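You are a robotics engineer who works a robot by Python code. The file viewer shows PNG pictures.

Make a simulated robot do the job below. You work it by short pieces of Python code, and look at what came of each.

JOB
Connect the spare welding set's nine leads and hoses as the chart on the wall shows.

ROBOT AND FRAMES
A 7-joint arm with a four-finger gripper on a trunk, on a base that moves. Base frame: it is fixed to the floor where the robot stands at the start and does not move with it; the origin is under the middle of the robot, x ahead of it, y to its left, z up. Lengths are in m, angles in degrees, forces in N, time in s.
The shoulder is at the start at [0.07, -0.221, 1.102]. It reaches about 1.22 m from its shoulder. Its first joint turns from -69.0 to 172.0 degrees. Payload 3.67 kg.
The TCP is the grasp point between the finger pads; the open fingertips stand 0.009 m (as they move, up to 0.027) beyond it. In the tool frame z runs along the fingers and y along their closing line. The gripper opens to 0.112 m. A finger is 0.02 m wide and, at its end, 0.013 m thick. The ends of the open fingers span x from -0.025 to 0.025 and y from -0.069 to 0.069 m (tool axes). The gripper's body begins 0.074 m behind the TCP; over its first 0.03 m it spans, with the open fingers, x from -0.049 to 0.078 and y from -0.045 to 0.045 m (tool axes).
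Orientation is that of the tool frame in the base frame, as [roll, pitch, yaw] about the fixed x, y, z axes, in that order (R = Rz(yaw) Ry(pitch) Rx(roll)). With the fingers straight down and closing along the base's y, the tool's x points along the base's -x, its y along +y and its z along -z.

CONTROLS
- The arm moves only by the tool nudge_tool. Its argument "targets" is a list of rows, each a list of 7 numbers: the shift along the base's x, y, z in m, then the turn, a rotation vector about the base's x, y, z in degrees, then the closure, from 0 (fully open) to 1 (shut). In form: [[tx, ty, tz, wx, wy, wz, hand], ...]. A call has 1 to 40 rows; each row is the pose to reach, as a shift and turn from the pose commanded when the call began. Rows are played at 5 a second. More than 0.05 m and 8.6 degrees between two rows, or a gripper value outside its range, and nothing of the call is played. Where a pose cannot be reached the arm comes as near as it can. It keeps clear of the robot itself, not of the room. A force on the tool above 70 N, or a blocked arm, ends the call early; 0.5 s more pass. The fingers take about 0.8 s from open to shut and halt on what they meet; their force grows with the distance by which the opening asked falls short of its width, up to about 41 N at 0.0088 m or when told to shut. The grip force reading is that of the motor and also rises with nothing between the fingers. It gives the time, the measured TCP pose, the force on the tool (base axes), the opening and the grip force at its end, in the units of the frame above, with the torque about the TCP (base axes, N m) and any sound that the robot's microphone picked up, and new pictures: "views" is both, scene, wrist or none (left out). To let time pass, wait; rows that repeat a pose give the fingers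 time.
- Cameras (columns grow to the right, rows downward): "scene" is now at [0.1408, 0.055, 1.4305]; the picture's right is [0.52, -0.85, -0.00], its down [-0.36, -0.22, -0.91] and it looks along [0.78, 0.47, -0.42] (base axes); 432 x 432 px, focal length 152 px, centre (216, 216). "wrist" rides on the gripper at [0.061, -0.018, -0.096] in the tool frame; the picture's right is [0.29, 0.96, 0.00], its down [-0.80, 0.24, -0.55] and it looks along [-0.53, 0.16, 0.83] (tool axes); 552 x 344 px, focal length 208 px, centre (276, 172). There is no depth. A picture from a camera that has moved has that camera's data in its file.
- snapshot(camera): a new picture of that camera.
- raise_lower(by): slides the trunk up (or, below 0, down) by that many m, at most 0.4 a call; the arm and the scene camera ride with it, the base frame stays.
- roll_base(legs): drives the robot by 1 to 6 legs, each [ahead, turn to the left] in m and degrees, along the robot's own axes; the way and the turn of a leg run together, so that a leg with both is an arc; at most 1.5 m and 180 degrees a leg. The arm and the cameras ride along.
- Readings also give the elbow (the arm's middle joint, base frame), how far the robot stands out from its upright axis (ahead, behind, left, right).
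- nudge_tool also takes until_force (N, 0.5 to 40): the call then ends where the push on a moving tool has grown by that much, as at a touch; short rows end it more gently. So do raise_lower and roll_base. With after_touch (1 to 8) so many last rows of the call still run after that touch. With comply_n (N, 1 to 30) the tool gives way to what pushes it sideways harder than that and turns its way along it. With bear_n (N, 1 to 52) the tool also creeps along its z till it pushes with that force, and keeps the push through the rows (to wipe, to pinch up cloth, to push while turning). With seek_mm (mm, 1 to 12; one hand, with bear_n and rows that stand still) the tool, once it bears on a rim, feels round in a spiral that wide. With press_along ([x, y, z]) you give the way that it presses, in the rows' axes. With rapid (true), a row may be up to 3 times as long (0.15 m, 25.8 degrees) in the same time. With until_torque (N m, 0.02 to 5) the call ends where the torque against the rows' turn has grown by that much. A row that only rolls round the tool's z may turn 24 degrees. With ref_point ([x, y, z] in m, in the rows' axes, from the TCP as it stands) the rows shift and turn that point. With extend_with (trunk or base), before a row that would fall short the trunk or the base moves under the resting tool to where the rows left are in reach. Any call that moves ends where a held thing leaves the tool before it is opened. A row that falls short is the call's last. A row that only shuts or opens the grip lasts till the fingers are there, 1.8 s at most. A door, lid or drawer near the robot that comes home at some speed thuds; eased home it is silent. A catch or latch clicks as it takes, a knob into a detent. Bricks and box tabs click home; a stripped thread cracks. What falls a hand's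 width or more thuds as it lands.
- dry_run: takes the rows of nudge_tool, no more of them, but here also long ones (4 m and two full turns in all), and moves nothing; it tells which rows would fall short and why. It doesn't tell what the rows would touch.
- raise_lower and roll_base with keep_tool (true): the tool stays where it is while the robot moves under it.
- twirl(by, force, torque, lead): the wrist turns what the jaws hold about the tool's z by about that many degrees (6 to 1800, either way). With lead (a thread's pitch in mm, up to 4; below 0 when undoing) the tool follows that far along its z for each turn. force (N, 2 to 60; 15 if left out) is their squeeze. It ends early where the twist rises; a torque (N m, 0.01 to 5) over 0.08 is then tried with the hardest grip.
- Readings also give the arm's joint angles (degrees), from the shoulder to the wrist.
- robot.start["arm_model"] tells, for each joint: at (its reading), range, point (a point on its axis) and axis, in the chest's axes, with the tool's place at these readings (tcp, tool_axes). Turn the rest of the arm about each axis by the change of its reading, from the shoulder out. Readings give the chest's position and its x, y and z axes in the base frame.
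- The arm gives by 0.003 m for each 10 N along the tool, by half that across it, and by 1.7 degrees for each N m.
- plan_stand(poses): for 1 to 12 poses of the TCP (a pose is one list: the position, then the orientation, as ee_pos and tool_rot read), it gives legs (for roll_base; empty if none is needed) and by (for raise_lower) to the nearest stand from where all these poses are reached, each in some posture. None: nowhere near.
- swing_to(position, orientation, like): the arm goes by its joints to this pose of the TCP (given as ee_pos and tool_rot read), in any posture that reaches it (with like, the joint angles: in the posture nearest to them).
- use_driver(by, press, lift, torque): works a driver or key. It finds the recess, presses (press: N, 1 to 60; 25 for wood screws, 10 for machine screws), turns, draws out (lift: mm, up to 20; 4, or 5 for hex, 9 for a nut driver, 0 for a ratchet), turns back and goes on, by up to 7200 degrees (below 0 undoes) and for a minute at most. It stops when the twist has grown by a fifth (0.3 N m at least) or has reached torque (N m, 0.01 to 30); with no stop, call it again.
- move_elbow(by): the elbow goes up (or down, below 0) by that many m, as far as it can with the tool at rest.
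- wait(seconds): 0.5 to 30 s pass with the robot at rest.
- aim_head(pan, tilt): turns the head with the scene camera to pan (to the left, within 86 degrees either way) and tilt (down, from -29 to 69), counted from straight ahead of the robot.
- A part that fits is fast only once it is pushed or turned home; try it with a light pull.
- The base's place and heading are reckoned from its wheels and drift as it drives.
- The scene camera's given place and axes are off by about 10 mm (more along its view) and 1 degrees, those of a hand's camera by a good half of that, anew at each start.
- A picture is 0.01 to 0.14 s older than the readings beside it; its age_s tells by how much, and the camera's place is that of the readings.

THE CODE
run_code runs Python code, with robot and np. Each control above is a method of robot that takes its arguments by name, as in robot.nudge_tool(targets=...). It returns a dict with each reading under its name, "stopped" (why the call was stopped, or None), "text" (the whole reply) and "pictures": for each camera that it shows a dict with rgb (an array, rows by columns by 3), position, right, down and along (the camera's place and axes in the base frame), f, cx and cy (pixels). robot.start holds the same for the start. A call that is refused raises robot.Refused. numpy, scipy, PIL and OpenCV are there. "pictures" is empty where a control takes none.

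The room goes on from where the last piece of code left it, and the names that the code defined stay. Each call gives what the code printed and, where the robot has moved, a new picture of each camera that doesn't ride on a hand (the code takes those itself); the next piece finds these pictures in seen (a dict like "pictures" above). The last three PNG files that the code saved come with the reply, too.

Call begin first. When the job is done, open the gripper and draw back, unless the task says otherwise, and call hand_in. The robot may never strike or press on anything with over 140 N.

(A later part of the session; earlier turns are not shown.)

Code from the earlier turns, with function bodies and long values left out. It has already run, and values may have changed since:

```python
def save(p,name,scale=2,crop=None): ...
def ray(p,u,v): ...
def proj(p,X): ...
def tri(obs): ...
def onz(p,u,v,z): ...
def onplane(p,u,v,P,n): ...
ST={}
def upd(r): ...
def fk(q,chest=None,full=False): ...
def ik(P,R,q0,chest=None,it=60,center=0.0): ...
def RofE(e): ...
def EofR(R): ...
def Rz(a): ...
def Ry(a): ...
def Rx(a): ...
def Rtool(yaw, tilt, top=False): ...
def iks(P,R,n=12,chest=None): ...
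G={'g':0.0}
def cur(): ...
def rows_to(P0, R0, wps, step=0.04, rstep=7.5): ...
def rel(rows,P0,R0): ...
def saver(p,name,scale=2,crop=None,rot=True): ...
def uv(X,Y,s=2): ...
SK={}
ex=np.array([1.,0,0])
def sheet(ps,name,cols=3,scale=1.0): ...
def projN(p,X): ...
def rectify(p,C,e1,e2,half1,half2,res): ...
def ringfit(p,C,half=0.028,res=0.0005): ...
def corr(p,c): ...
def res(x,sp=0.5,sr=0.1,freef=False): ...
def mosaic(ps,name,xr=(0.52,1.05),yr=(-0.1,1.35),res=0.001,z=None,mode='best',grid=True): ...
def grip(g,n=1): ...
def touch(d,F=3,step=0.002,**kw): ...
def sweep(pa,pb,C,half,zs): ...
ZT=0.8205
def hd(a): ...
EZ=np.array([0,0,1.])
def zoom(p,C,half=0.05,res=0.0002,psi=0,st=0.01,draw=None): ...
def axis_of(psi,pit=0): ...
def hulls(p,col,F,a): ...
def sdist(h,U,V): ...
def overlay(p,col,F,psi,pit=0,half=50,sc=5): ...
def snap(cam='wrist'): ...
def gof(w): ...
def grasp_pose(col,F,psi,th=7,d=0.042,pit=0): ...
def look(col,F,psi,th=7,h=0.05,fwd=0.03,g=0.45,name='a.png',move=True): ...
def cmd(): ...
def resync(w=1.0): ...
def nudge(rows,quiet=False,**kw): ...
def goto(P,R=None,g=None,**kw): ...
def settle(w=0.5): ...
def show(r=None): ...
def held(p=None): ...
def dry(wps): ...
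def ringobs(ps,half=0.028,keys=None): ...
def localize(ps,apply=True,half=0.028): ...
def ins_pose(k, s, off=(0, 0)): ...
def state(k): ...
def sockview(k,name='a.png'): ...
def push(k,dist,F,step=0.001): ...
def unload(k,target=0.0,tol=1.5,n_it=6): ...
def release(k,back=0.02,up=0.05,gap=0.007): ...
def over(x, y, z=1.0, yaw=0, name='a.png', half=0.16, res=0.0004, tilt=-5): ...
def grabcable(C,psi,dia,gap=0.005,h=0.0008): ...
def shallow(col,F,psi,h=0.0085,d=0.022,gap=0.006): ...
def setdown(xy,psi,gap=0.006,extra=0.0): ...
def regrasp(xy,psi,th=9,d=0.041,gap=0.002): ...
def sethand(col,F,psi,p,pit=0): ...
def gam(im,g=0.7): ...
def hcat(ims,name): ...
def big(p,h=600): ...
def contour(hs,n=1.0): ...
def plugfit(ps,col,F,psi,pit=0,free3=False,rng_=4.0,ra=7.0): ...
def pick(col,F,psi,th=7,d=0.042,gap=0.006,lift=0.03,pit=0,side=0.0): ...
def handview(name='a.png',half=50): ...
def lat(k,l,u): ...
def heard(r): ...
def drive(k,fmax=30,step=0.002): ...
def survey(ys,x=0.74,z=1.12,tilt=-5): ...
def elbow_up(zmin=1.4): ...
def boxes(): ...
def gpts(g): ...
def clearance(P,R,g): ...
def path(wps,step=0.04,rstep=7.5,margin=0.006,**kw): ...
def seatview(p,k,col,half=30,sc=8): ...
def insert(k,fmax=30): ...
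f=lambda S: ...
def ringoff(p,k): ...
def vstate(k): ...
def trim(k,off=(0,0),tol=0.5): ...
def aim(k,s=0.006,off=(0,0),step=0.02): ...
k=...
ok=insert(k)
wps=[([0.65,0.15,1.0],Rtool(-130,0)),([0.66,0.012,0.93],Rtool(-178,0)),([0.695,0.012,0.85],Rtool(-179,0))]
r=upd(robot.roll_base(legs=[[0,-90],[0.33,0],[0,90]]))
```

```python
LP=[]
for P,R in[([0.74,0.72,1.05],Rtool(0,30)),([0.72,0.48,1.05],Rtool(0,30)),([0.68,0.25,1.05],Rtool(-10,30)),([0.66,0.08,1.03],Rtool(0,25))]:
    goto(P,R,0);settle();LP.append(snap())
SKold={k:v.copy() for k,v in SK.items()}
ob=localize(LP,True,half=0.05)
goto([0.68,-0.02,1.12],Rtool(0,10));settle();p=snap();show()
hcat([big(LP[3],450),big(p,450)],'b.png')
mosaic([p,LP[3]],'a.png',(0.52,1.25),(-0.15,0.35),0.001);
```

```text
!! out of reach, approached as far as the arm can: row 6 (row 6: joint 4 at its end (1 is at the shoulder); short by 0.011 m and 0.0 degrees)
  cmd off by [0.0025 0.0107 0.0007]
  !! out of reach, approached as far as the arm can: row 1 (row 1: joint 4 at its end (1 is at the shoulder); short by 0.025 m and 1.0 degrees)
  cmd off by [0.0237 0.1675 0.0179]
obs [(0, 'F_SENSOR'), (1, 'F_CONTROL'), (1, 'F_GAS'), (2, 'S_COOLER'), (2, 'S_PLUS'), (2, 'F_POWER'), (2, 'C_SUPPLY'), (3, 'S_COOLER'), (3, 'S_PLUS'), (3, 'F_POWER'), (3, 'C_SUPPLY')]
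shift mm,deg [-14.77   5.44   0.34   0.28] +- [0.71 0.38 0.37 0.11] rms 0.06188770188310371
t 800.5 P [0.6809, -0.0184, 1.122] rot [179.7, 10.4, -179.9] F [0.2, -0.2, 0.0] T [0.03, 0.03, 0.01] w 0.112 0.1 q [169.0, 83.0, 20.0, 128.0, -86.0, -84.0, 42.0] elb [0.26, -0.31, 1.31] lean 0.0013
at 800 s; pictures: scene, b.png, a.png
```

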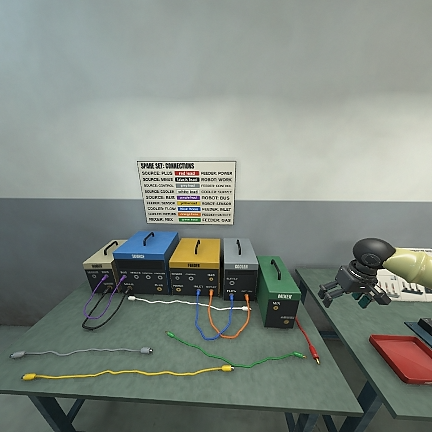

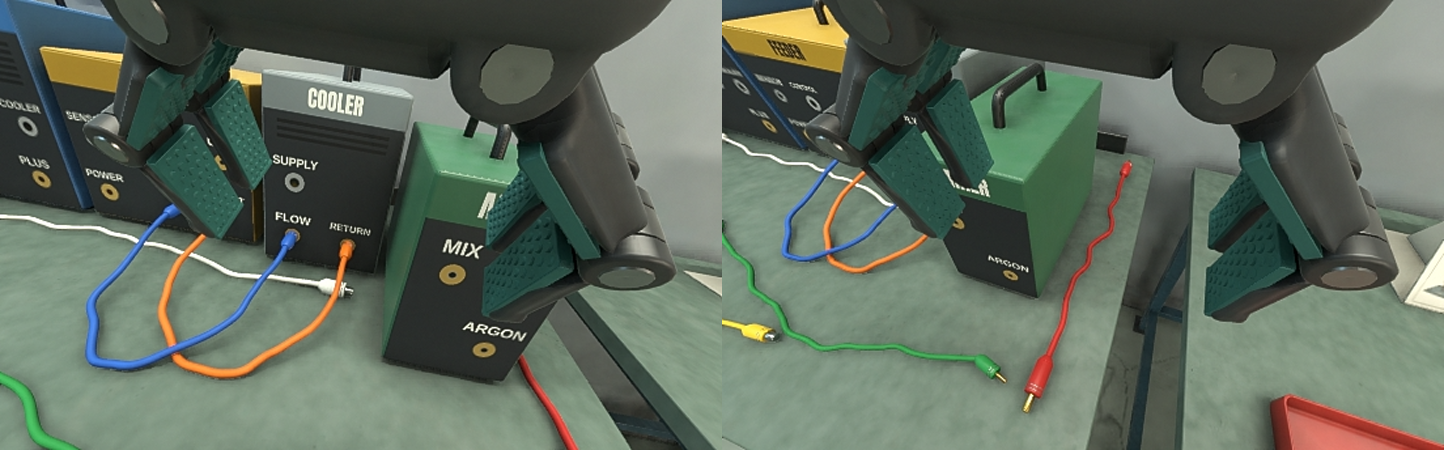

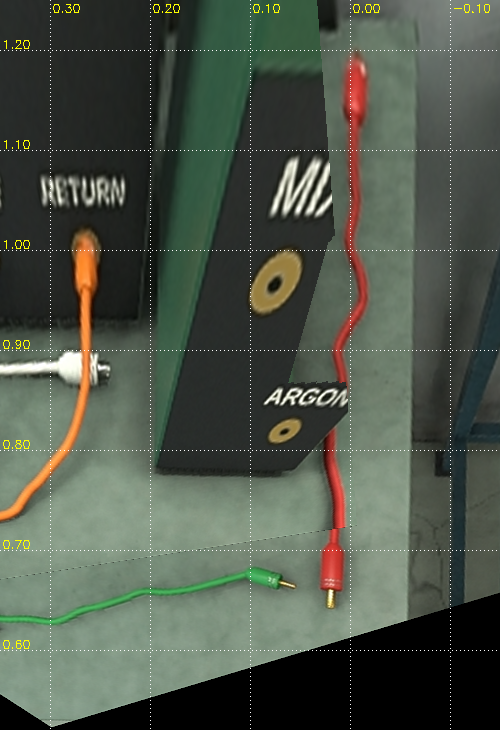

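```python
o=plugfit([p],'red',(0.662,0.019),178);print(o)
for yaw in(180,):
  for P in([0.685,0.018,0.85],[0.66,0.018,0.95]):
    print(P)
    for q0 in([140,0,-20,120,0,-30,150],[130,30,10,120,-50,-50,170],[130,40,30,120,-70,-60,-150],[130,0,-20,120,0,-30,-170]):
        q,e=ik(np.array(P),Rtool(yaw,0),q0,it=100,center=0.3);print('  ',q.round(),round(e,4),fk(q,None,True)[2][3].round(2))
```

```text
fit (array([1.7, 1.1, 0.4]), np.float64(0.78))
(array([0.6602, 0.0178, 0.8315]), np.float64(178.3557591011192), np.float64(0.0))
[0.685, 0.018, 0.85]
   [127.   6. -21. 122.  66. -14.  99.] 0.0 [0.63 0.15 1.53]
   [128.   6. -21. 122.  66. -14.  99.] 0.0 [0.63 0.15 1.53]
   [ 130.   62.   17.  122.  -94.  -50. -128.] 0.0 [ 0.43 -0.25  1.38]
   [ 134.   49.    5.  122.  -87.  -36. -128.] 0.0 [ 0.48 -0.18  1.46]
[0.66, 0.018, 0.95]
   [137.  -2. -27. 129.  58. -23. 105.] 0.0 [0.58 0.21 1.61]
   [137.  -2. -27. 129.  58. -23. 105.] 0.0 [0.58 0.21 1.61]
   [ 119.   81.   49.  129.  -94.  -78. -132.] 0.0 [ 0.32 -0.31  1.28]
   [ 142.   73.   22.  129.  -91.  -68. -132.] 0.0 [ 0.34 -0.29  1.35]
at 800 s; pictures: none, as the robot has not moved
```

```python
wps=[([0.655,0.0,1.08],Rtool(60,0),0.55),([0.64,0.01,1.02],Rtool(120,0),0.55),([0.63,0.018,0.96],Rtool(178,0),0.55)]
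if dry(wps):
    path(wps);settle();elbow_up(1.42)
    Fk,pk=look('red',(0.660,0.018),178.4,th=0,g=0.55);show()
```

```text
every row is in reach
fit (array([ 3.8, -2.7, -1.5]), np.float64(0.73))
red [0.6563 0.0214 0.8315] 176.9
t 811.3 P [0.6505, 0.0191, 0.8973] rot [-179.9, -0.1, -1.6] F [0.0, 0.4, -0.4] T [0.02, -0.05, 0.0] w 0.0501 0.1 q [143.0, 61.0, 7.0, 128.0, -91.0, -51.0, -127.0] elb [0.39, -0.25, 1.42] lean 0.0004
at 811 s; pictures: scene, a.png
```

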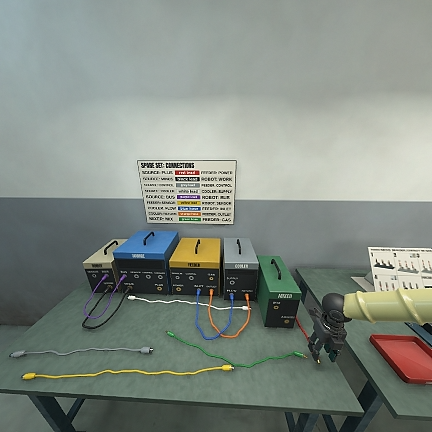

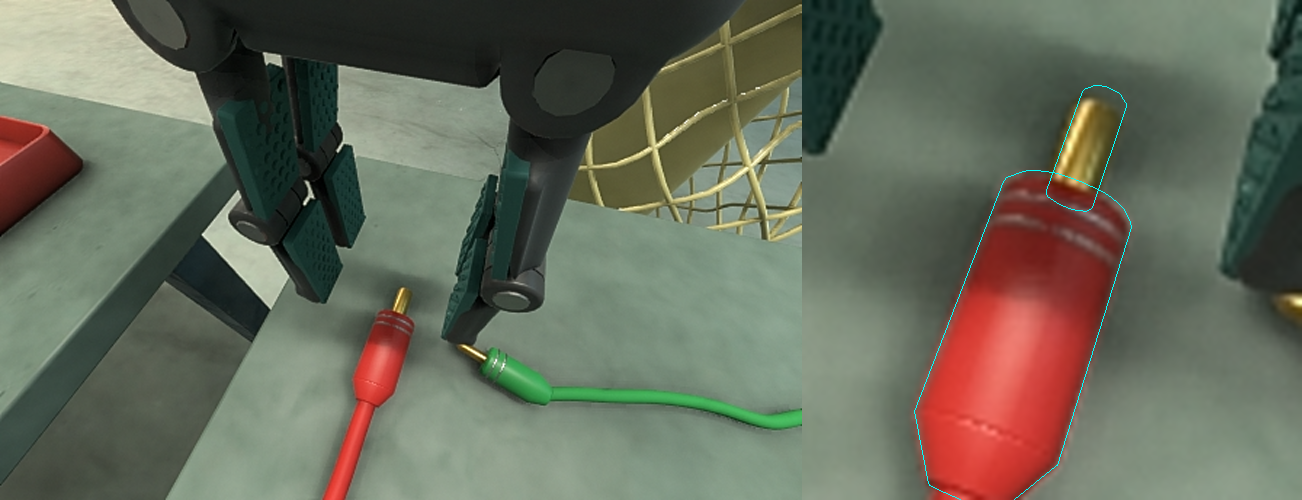

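```python
print(clearance(*grasp_pose('red',Fk,pk,0,0.014),0.7))
if shallow('red',Fk,pk,h=0.001,d=0.014,gap=0.005):
    goto(cmd()[0]+EZ*0.015,step=0.01)
    setdown((0.597,0.018),180)
    Fk,pk=look('red',(0.597,0.018),180,th=9,g=0.55);show()
```

```text
0.013531220410056433
down dz 1.1 False [0.6, -0.5, -0.6]
w 0.0213 16.5
dz 1.2
fit (array([-2.4, -0.7,  0.1]), np.float64(0.73))
red [0.5994 0.0187 0.8315] -179.9
t 826.5 P [0.5898, 0.0171, 0.9013] rot [180.0, 9.0, -0.0] F [-0.2, 0.1, -0.1] T [0.02, -0.01, 0.01] w 0.0499 0.0 q [148.0, 62.0, 2.0, 132.0, -84.0, -55.0, -132.0] elb [0.37, -0.25, 1.43] lean 0.0006
at 826 s; pictures: scene, a.png
```

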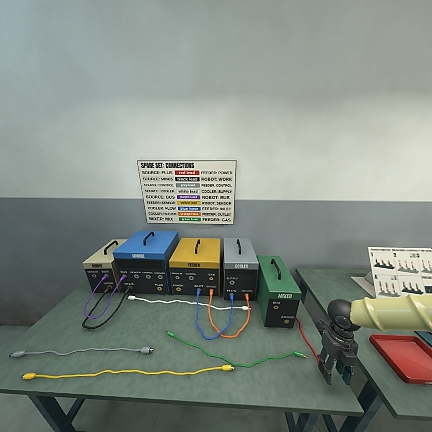

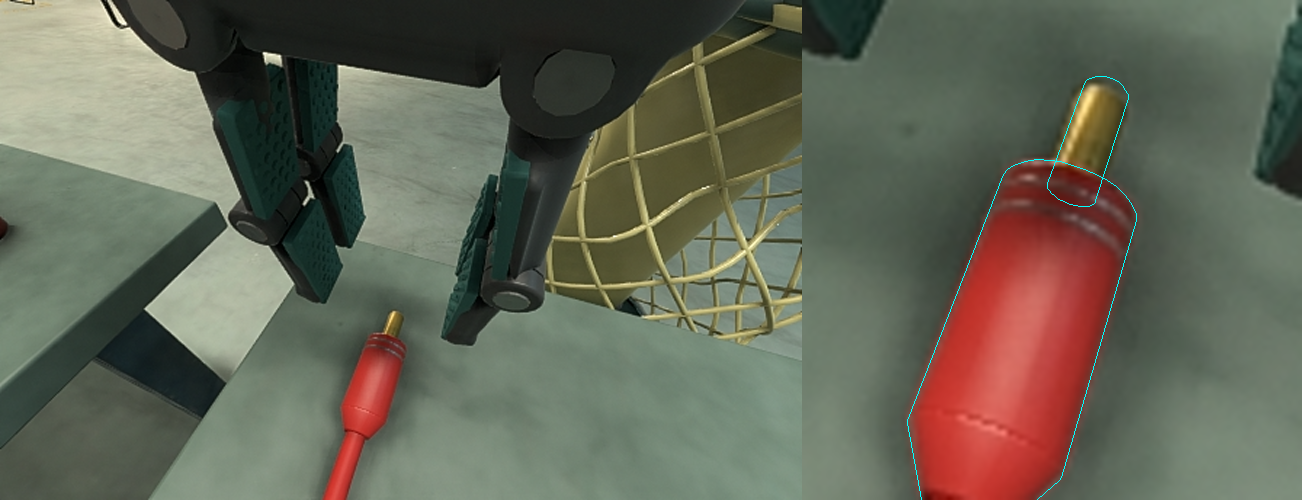

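```python
wps=[([0.62,0.03,0.96],Rtool(120,0),0.55),([0.65,0.06,0.97],Rtool(30,0),0.55),([0.66,0.09,0.97],Rtool(-50,0),0.55),([0.665,0.09,0.95],Rtool(-105,0),0.55)]
dry(wps);path(wps);settle();show()
p=snap();mosaic([p],'b.png',(0.6,0.75),(0.0,0.2),0.0003,ZT+0.008)
```

```text
would fall short: row 14, 15, 16, 17, 18, 19, 20, 21 (row 14: joint 7 at its end (1 is at the shoulder); short by 0.002 m and 123.0 degrees; another posture of the arm reaches the last pose; with extend_with the robot looks for a place from which the rows are in reach)
t 835.8 P [0.6648, 0.0895, 0.9504] rot [-180.0, 0.2, 75.2] F [-0.4, -0.7, -0.3] T [0.0, 0.01, -0.02] w 0.0499 0.0 q [146.0, 24.0, -4.0, 131.0, -57.0, -20.0, 144.0] elb [0.5, 0.0, 1.62] lean 0.0006
at 836 s; pictures: scene, b.png
```

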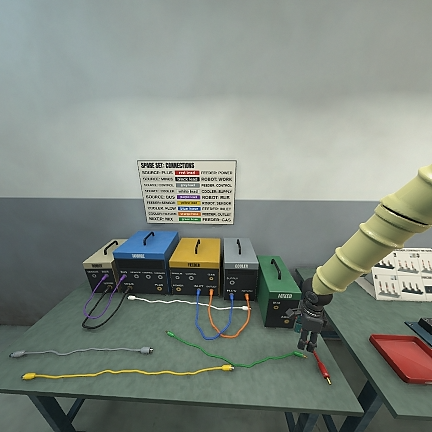

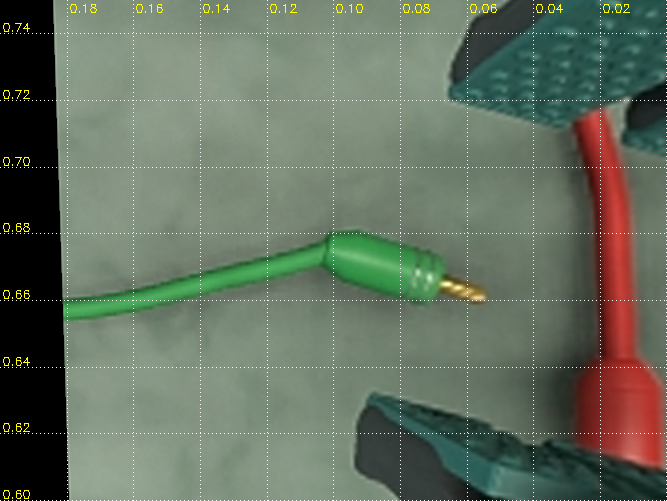

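```python
Fk,pk=look('green',(0.665,0.069),-106,name='b.png')
if G['fit'][1]>0.5 and pick('green',Fk,pk,th=7,d=0.042,lift=0.03,gap=0.013):
    k='M_MIX'
    path([([0.665,0.13,0.94],Rtool(-80,7)),([0.66,0.15,0.98],Rtool(-35,7))],step=0.02);settle();LP=[snap()]
    goto([0.67,0.20,0.99],Rtool(-10,7),step=0.02);settle();LP.append(snap())
    goto([0.66,0.11,0.98],Rtool(5,15),step=0.02);settle();LP.append(snap())
    localize(LP,False)
    goto(*ins_pose(k,0.025),step=0.02);aim(k);sockview(k);show()
```

```text
fit (array([-1.4,  0.5, -0.8]), np.float64(0.74))
green [0.6657 0.0703 0.8285] -106.8
down: stopped False dz mm -0.5 F [0.7, -1.5, 0.1]
in hand [-0.0398  0.      0.0272] [-0.9922  0.      0.1249]
t 848.5 P [0.6789, 0.1102, 0.8789] rot [179.9, 7.1, 72.9] F [0.4, -0.5, -0.7] T [-0.02, 0.0, -0.02] w 0.0156 40.2 q [134.0, 7.0, -6.0, 127.0, -48.0, -10.0, 146.0] elb [0.6, 0.14, 1.57] lean 0.0004
obs [(0, 'C_SUPPLY'), (1, 'F_CONTROL'), (1, 'F_POWER'), (1, 'F_SENSOR'), (1, 'M_ARGON'), (2, 'S_COOLER'), (2, 'S_PLUS'), (2, 'F_POWER')]
shift mm,deg [ 0.37  0.65 -0.42  0.1 ] +- [0.53 0.46 0.36 0.08] rms 0.030710709702392876
seen: depth/left/up [-7.4 -0.7  0.4] ring off [-0.2  0. ] q 61
seen: depth/left/up [-7.3 -0.7  0.3] ring off [-0.2  0.1] q 67
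seen: depth/left/up [-6.9  0.  -0.2] ring off [-1.5 -0.1] q 68
t 863.7 P [0.7117, 0.1589, 0.9833] rot [179.8, 7.2, 178.6] F [0.3, 0.0, -1.0] T [-0.02, -0.01, -0.02] w 0.0156 41.2 q [146.0, 22.0, 6.0, 130.0, -70.0, -22.0, 60.0] elb [0.5, 0.02, 1.62] lean 0.0004
at 864 s; pictures: scene, b.png, a.png
```

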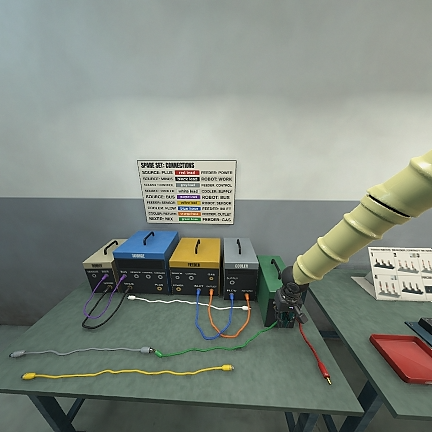

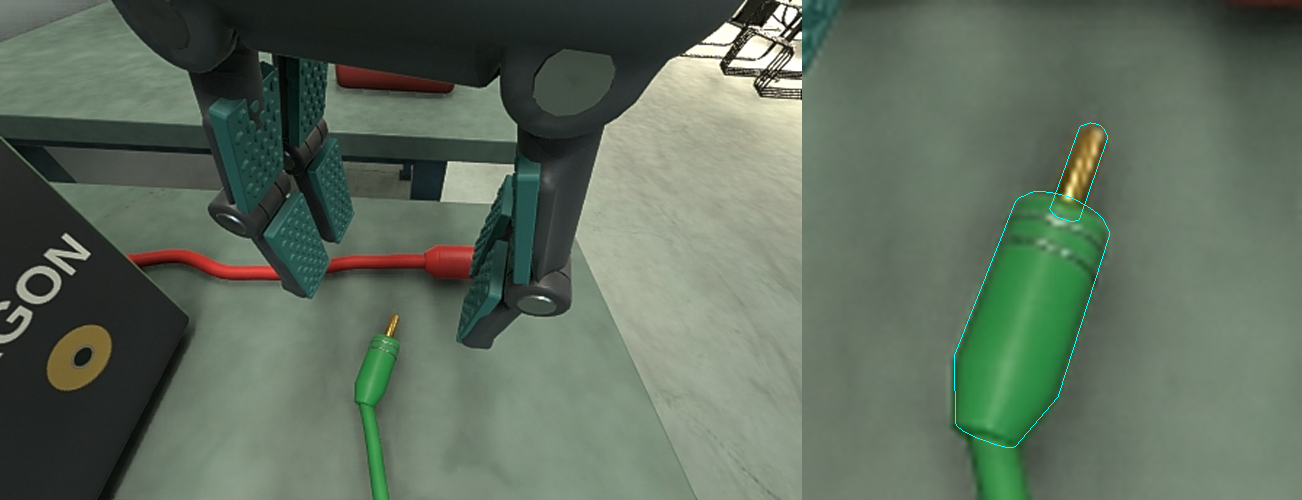

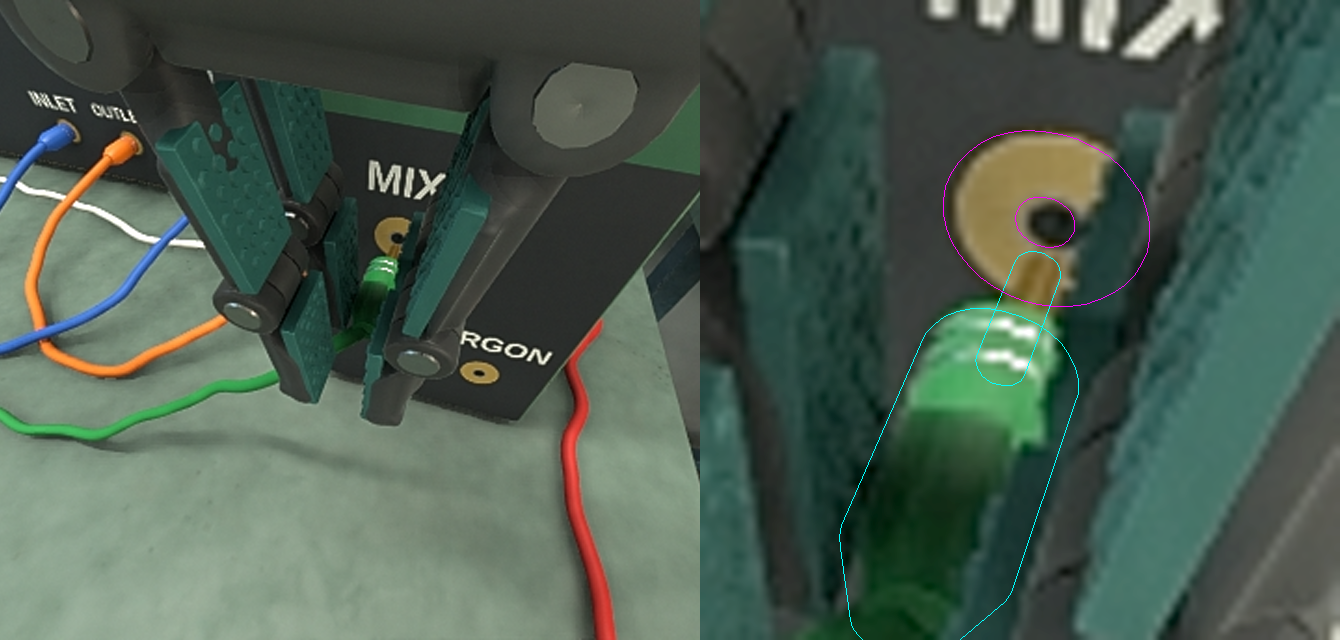

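```python
ok=insert(k);print(ok);sockview(k,'b.png')
if ok:
    release(k,gap=0.006);path([([0.68,0.2,1.06],Rtool(0,5)),([0.69,0.5,1.02],Rtool(0,0))]);p=over(0.67,0.63,z=1.0,yaw=0,half=0.14);show()
```

```text
tip depth/left/up mm [ 6.1  0.6 -2.4] of 16.0 F [-4.6  1.1 -1.5] T [0.07, 0.2, 0.01] w 0.0156
  8.5:4(1,-2)   9.8:4(2,-1)   10.7:9(1,-1)   10.5:11(1,-1)   12.2:14(3,-1)   14.3:11(0,-3) heard: snap   15.7:13(3,-1) 
tip depth/left/up mm [15.7  1.3 -1. ] of 16.0 F [-16.7   1.9  -1.9] T [0.03, 0.41, 0.03] w 0.0156
tip depth/left/up mm [16.1  1.6 -0.2] of 16.0 F [ 3.8  0.5 -2.9] T [0.02, 0.12, 0.05] w 0.0156
tip depth/left/up mm [16.   1.7 -0.2] of 16.0 F [ 0.3  0.9 -1.1] T [0.06, 0.12, 0.03] w 0.0156
True
t 881.6 P [0.6999, 0.6306, 1.001] rot [179.8, -4.8, 179.7] F [0.8, -0.5, 0.8] T [-0.01, 0.0, 0.01] w 0.1121 0.1 q [131.0, -7.0, 45.0, 104.0, -38.0, -44.0, 70.0] elb [0.6, 0.3, 1.56] lean 0.0002
at 882 s; pictures: scene, b.png, a.png
```

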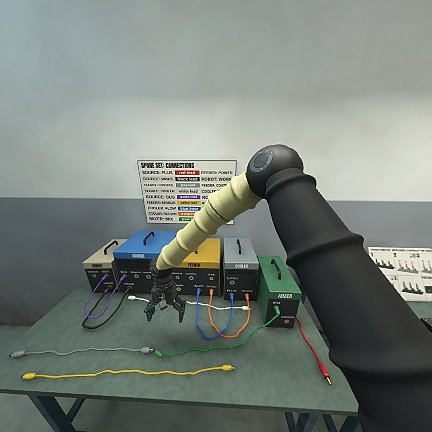

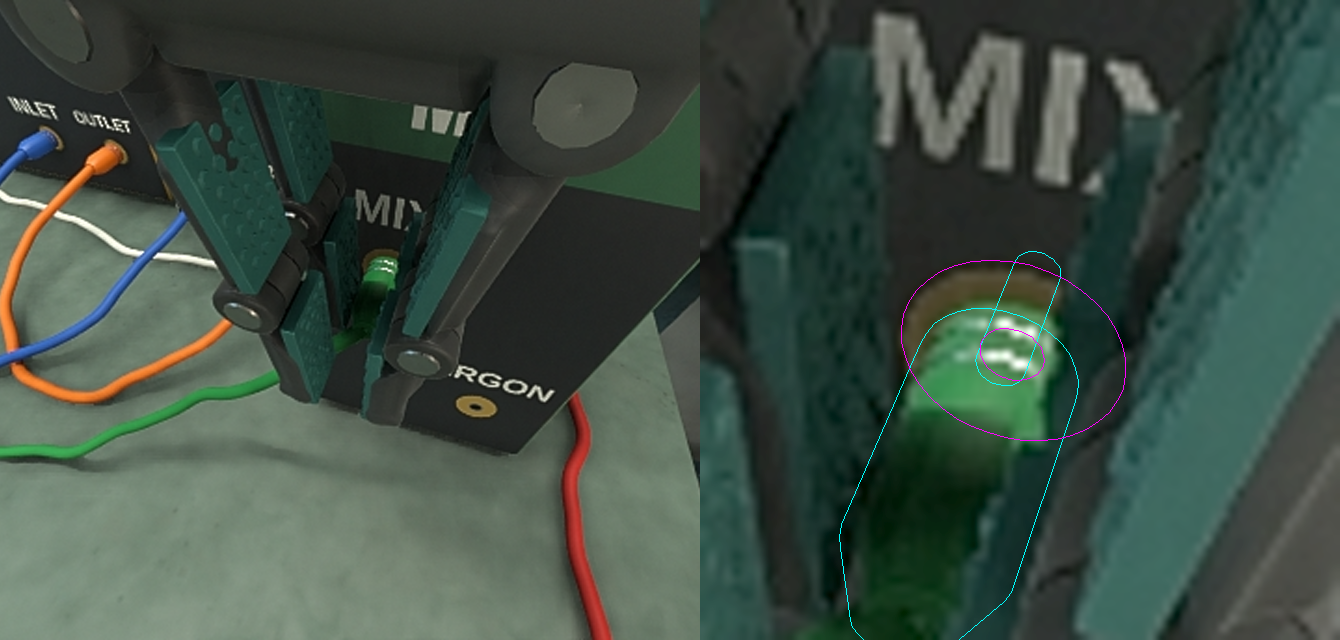

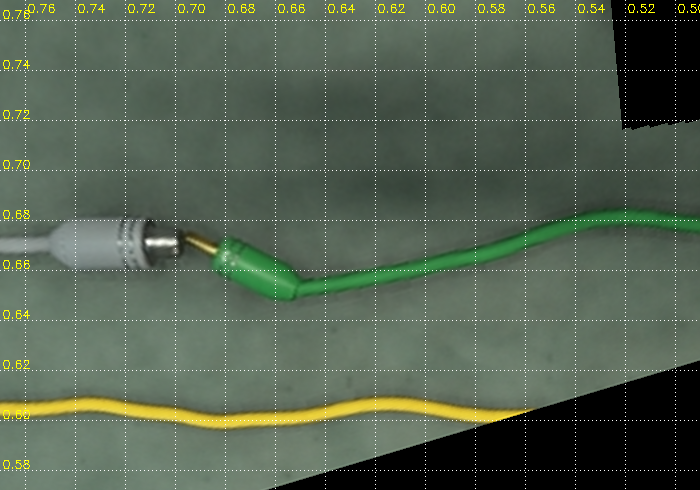

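```python
Fk,pk=look('green',(0.667,0.682),62,name='b.png')
if G['fit'][1]>0.5 and pick('green',Fk,pk,th=7,d=0.042,lift=0.03,gap=0.012,side=-0.007):
    k='F_GAS'
    path([([0.69,0.60,0.95],Rtool(55,7)),([0.78,0.52,1.0],Rtool(25,7)),([0.85,0.47,0.99],Rtool(3,7))],step=0.02)
    goto(*ins_pose(k,0.025),step=0.02);aim(k);sockview(k);show()
```

```text
fit (array([ 1.2, -1.1,  1.4]), np.float64(0.67))
green [0.6682 0.6827 0.8285] 63.4
down: stopped True dz mm -0.9 F [0.4, 0.1, 1.6]
in hand [-0.0388  0.      0.0271] [-0.9925  0.      0.1223]
t 896.3 P [0.6506, 0.6446, 0.8797] rot [-179.9, 7.1, -116.6] F [0.2, -0.8, -0.6] T [-0.01, -0.01, -0.01] w 0.0156 41.0 q [122.0, -12.0, 43.0, 112.0, -74.0, -28.0, 41.0] elb [0.64, 0.34, 1.49] lean 0.0001
seen: depth/left/up [-5.4 -0.2 -1.2] ring off [-0.3 -0. ] q 75
seen: depth/left/up [-5.2  0.6 -0.6] ring off [-0.6  0.7] q 78
seen: depth/left/up [-5.   0.4 -0. ] ring off [-0.3  0.2] q 81
t 905.5 P [0.8882, 0.4632, 0.9837] rot [179.8, 7.2, 179.0] F [-0.5, 0.2, -0.2] T [0.02, -0.02, 0.01] w 0.0156 41.1 q [128.0, 4.0, 32.0, 98.0, -51.0, -39.0, 61.0] elb [0.63, 0.2, 1.53] lean 0.0002
at 906 s; pictures: scene, b.png, a.png
```

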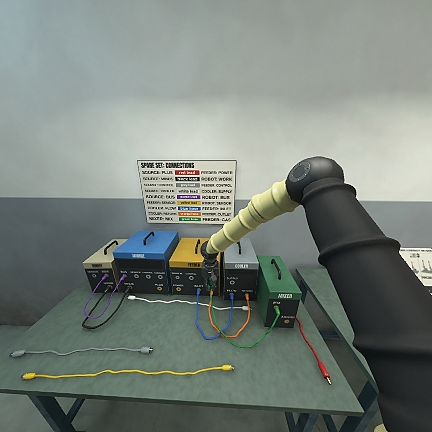

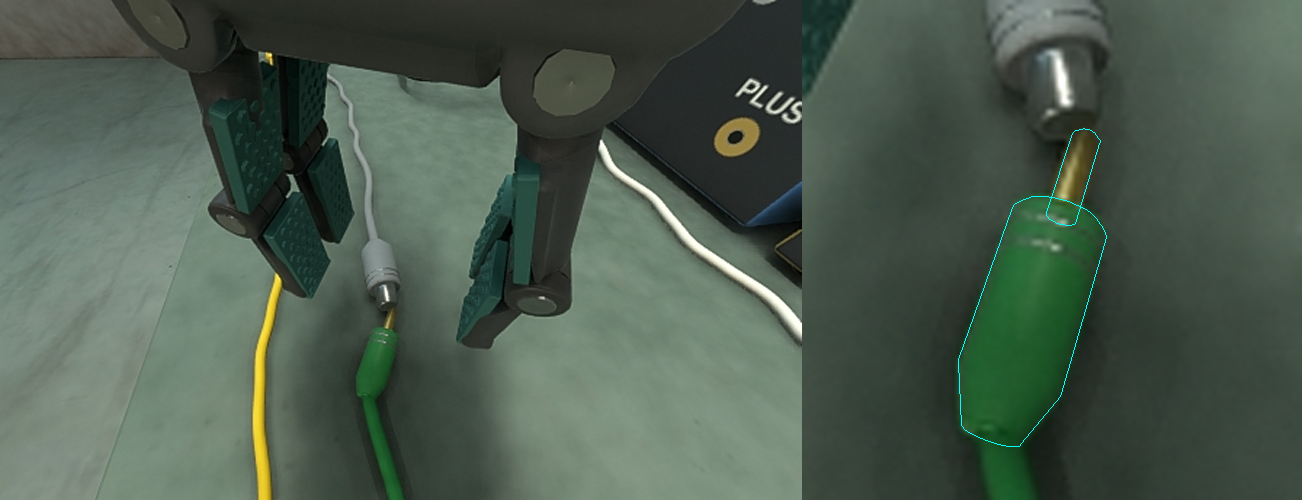

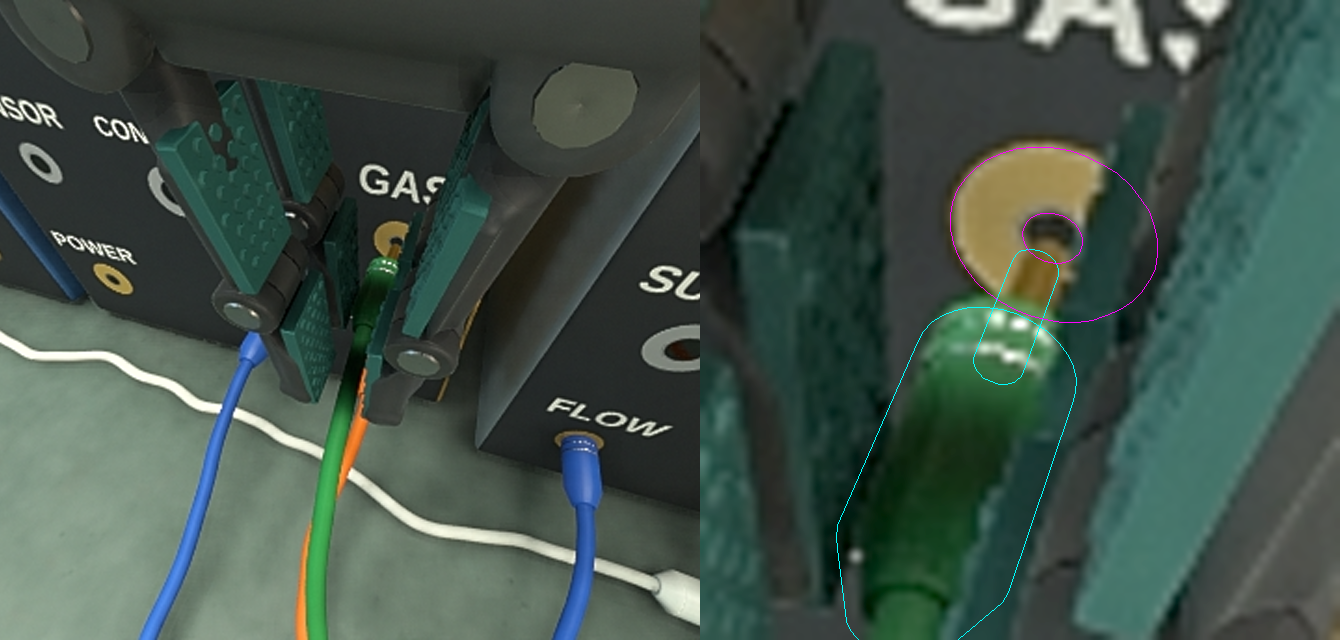

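```python
lat(k,-0.0002,-0.0004)
ok=insert(k);print(ok);sockview(k,'b.png')
if ok:
    release(k,gap=0.006);path([([0.80,0.45,1.07],Rtool(0,5)),([0.64,0.25,1.06],Rtool(40,0),0.55),([0.62,0.06,1.03],Rtool(120,0),0.55),([0.60,0.02,0.97],Rtool(178,0),0.55)]);settle()
    Fk,pk=look('red',(0.5994,0.0187),180,th=9,g=0.55);show()
```

```text
!! stopped in row 12: the force on the tool changed by as much as was asked; the commanded pose now lies on the row's line, as far along as the tool got
tip depth/left/up mm [2.5 1.  0.1] of 16.0 F [-0.2  1.5 -2.1] T [-0.01, 0.11, 0.09] w 0.0156
  2.8:4(3,-2)   4.8:3(2,-4)   6.7:4(2,-4)   8.4:4(1,-4)   9.9:6(1,0)   9.9:9(0,-0)   10.9:13(0,0)   13.0:13(0,-1)   16.0:12(1,-1) heard: snap   16.2:16(-0,2) 
tip depth/left/up mm [16.2  2.  -1.2] of 16.0 F [-16.2  -0.2   1.5] T [0.0, 0.26, -0.01] w 0.0156
tip depth/left/up mm [16.2  1.9 -1.2] of 16.0 F [ 3.6  0.8 -2.8] T [0.05, 0.06, 0.02] w 0.0156
tip depth/left/up mm [16.2  1.9 -1.2] of 16.0 F [-0.1  0.1 -2. ] T [0.05, 0.05, 0.02] w 0.0156
True
fit (array([0.8, 0.5, 0.2]), np.float64(0.72))
red [0.5986 0.0181 0.8315] -179.8
t 929.6 P [0.5908, 0.017, 0.9002] rot [-179.9, 9.0, -0.0] F [-1.0, -0.6, 0.2] T [0.01, -0.01, -0.02] w 0.0502 0.1 q [147.0, 64.0, 4.0, 131.0, -85.0, -58.0, -132.0] elb [0.37, -0.26, 1.42] lean 0.001
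at 930 s; pictures: scene, b.png, a.png
```

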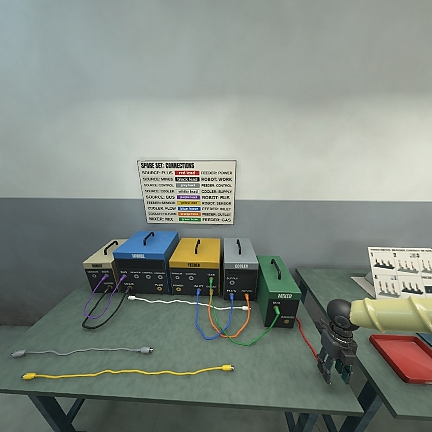

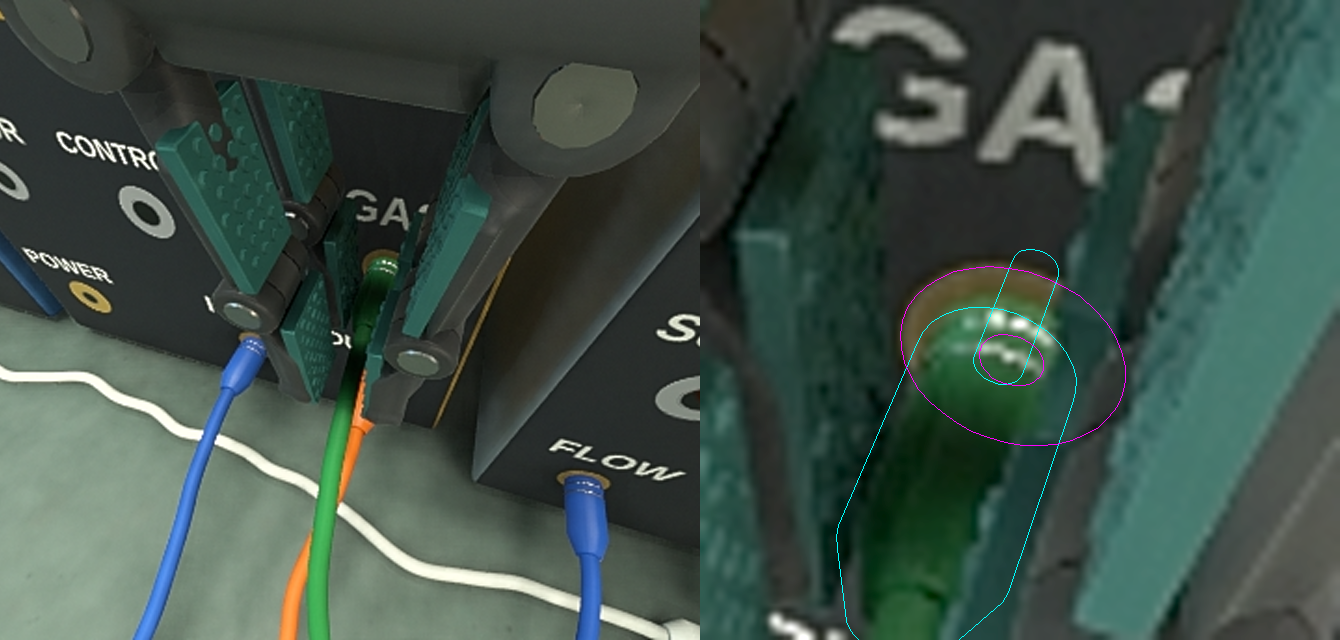

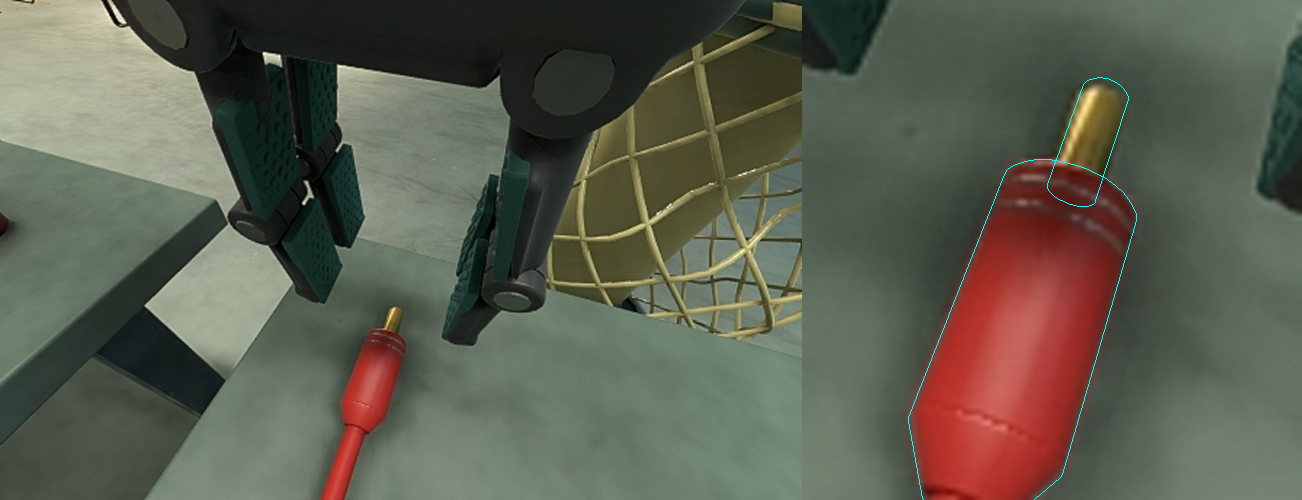

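```python
if pick('red',Fk,pk,th=9,d=0.042,lift=0.03):
    print(ST['trunk travel left (down, up)'])
    wps=[([0.66,0.014,1.0],Rtool(180,5)),([0.68,0.012,1.15],Rtool(180,0)),([0.68,0.012,1.29],Rtool(170,0))]
    if dry(wps):
        r=path(wps,step=0.02,until_force=8);show()
        if not r['stopped']:
            r=upd(robot.raise_lower(by=0.14));robot.wait(seconds=2);settle(1);show()
    robot.aim_head(pan=-20,tilt=25)
```

```text
down: stopped True dz mm -1.1 F [0.2, 1.1, -0.1]
in hand [-0.0393  0.      0.026 ] [-0.9877  0.      0.1563]
t 940.9 P [0.6409, 0.0173, 0.8809] rot [-179.8, 9.1, 0.5] F [-0.3, -1.7, -0.1] T [0.0, 0.01, 0.01] w 0.0218 37.8 q [138.0, 59.0, 10.0, 125.0, -81.0, -54.0, -136.0] elb [0.42, -0.23, 1.42] lean 0.0007
[-0.691, 0.149]
every row is in reach
t 957.8 P [0.6798, 0.0131, 1.2908] rot [-179.9, -0.1, -10.1] F [1.1, 0.3, -1.3] T [0.03, 0.07, 0.02] w 0.0218 37.6 q [157.0, 71.0, 46.0, 118.0, -64.0, -100.0, -128.0] elb [0.31, -0.28, 1.41] lean 0.0009
  cmd off by [ 0.0002 -0.0004  0.1403]
t 963.2 P [0.6802, 0.0116, 1.4303] rot [-179.9, -0.1, -10.1] F [0.3, 0.2, -1.5] T [0.01, 0.12, -0.02] w 0.0218 37.9 q [157.0, 71.0, 47.0, 118.0, -64.0, -100.0, -128.0] elb [0.31, -0.28, 1.55] lean 0.0008
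at 964 s; pictures: scene
```

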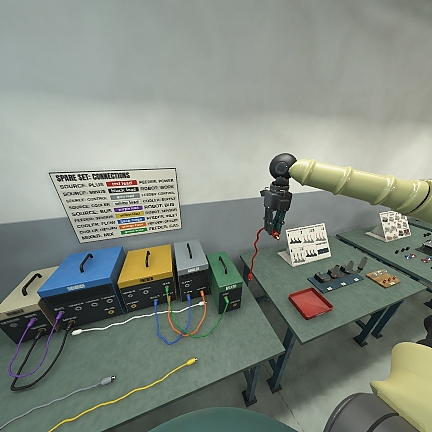

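```python
save(seen['scene'],'b.png',4,(200,150,330,330))
wps=[([0.64,0.12,1.43],Rtool(130,5)),([0.65,0.3,1.43],Rtool(90,9)),([0.665,0.48,1.43],Rtool(90,9))]
if dry(wps):
    path(wps,step=0.01,rstep=2);robot.aim_head(pan=0,tilt=30);robot.wait(seconds=4);settle();show()
    S=snap('scene');save(S,'a.png',3.5,(90,130,330,370))
```

```text
every row is in reach
t 984.5 P [0.6656, 0.4826, 1.4302] rot [179.8, 9.0, -90.2] F [-0.8, -0.6, -0.9] T [0.11, 0.0, 0.01] w 0.0218 38.2 q [148.0, 24.0, 58.0, 117.0, -38.0, -62.0, -22.0] elb [0.48, 0.03, 1.78] lean 0.0003
at 985 s; pictures: scene, b.png, a.png
```

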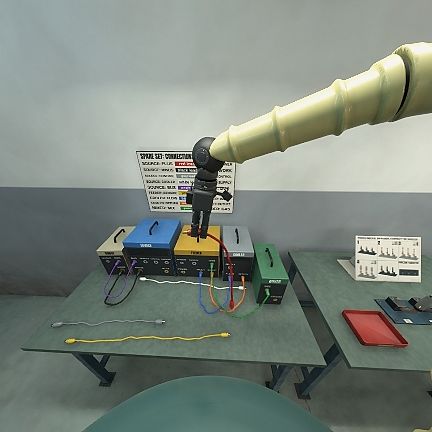

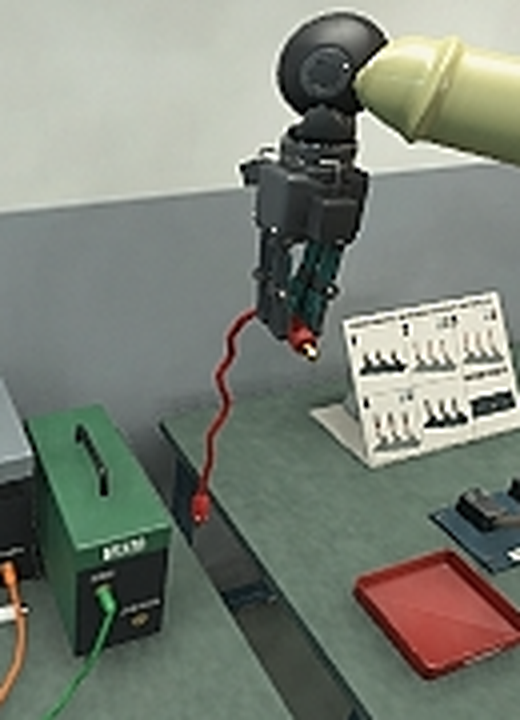

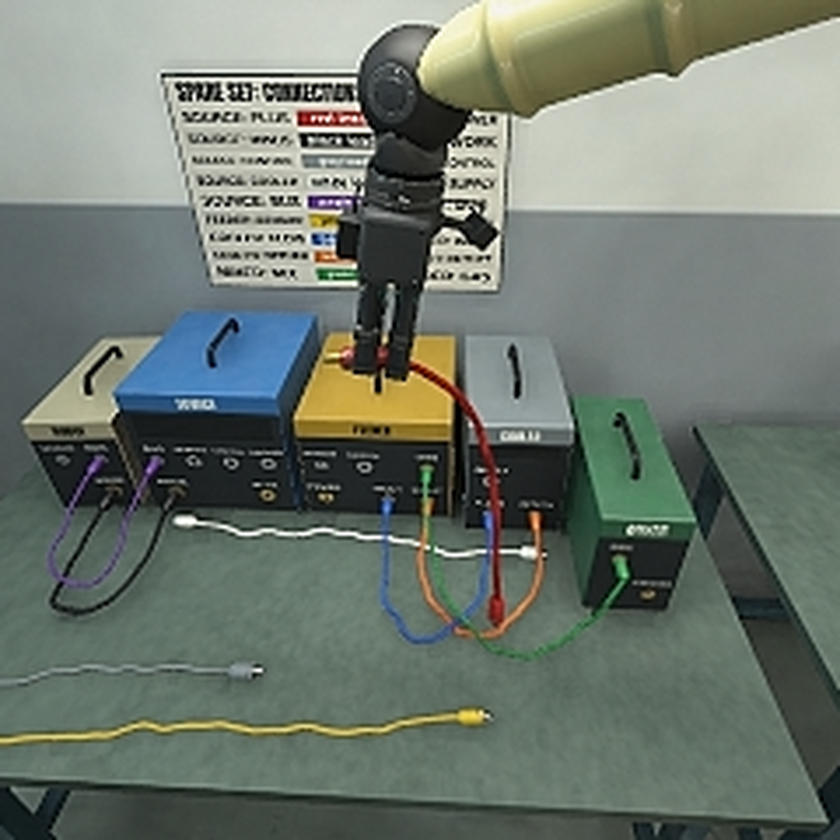

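```python
T=onplane(S,90+497/3.5,130+627/3.5,np.array([0.665,0,0]),ex);print(T)
goto([0.668,0.52,1.43],step=0.006);robot.wait(seconds=2)
r=upd(robot.raise_lower(by=-0.13));settle(1)
wps=[([0.67,0.55,1.26],Rtool(90,9)),([0.685,0.65,1.14],Rtool(88,9)),([0.72,0.74,1.03],Rtool(78,9)),([0.78,0.79,0.96],Rtool(50,9))]
if dry(wps+[ins_pose('S_PLUS',0.0)]):
    path(wps,step=0.012,rstep=3);settle();show()
    S=snap('scene');save(S,'a.png',4.5,(60,230,300,390))
```

```text
[0.665  0.3614 0.9926]
  cmd off by [-0.0009 -0.0002 -0.1315]
every row is in reach
t 1002.8 P [0.7798, 0.7909, 0.9613] rot [180.0, 9.1, -129.6] F [0.9, 0.6, -0.3] T [0.02, -0.03, 0.02] w 0.0218 37.2 q [120.0, -19.0, 46.0, 84.0, -48.0, -40.0, 27.0] elb [0.62, 0.41, 1.48] lean 0.0
at 1003 s; pictures: scene, a.png
```

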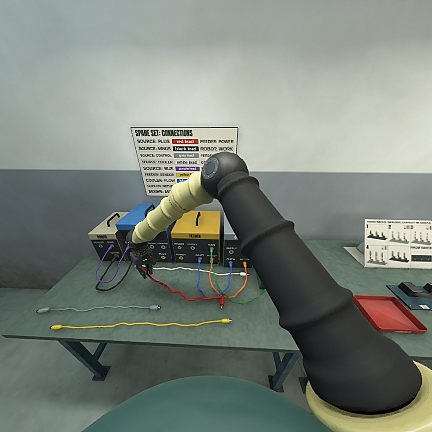

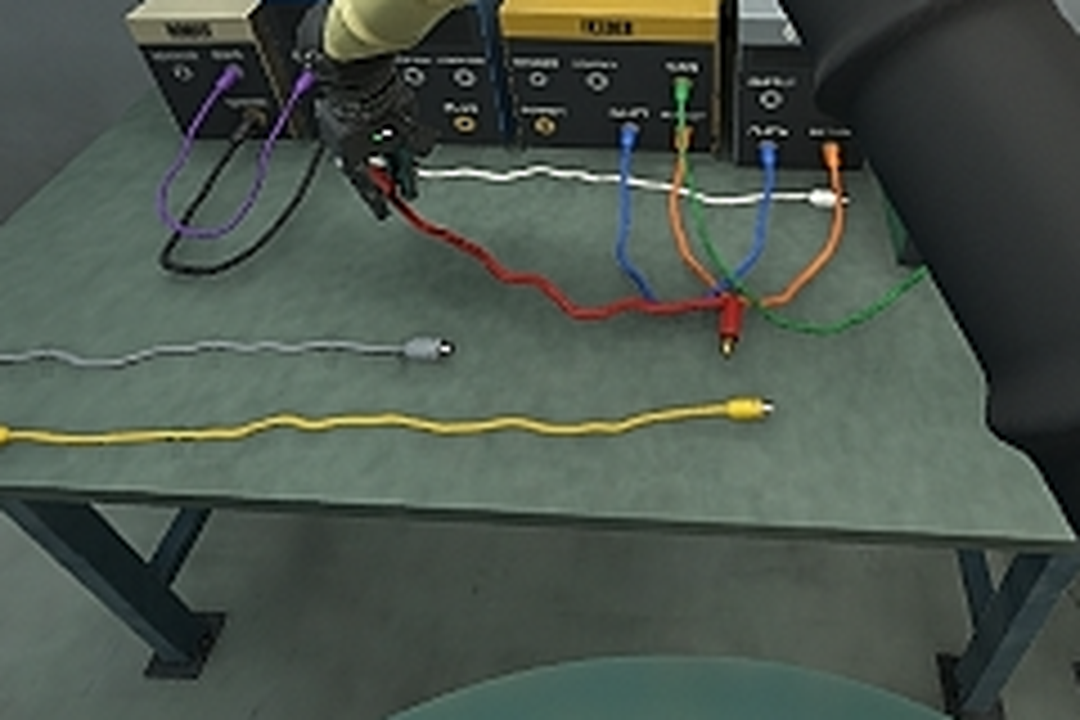

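```python
k='S_PLUS'
path([([0.80,0.83,0.95],Rtool(45,9)),([0.83,0.82,0.93],Rtool(25,9)),([0.85,0.785,0.91],Rtool(5,9))],step=0.012,rstep=3)
goto(*ins_pose(k,0.025),step=0.02);aim(k);sockview(k);show()
S=snap('scene');save(S,'b.png',4.5,(60,230,300,350))
```

```text
seen: depth/left/up [-5.4  0.  -0.5] ring off [-0.1  1.2] q 78
t 1010.5 P [0.8882, 0.7729, 0.8961] rot [179.9, 9.1, 178.9] F [-0.7, 1.2, -0.8] T [-0.01, 0.01, 0.05] w 0.0218 37.9 q [105.0, -18.0, 49.0, 66.0, -64.0, -54.0, 76.0] elb [0.68, 0.4, 1.36] lean 0.0
at 1010 s; pictures: scene, a.png, b.png
```

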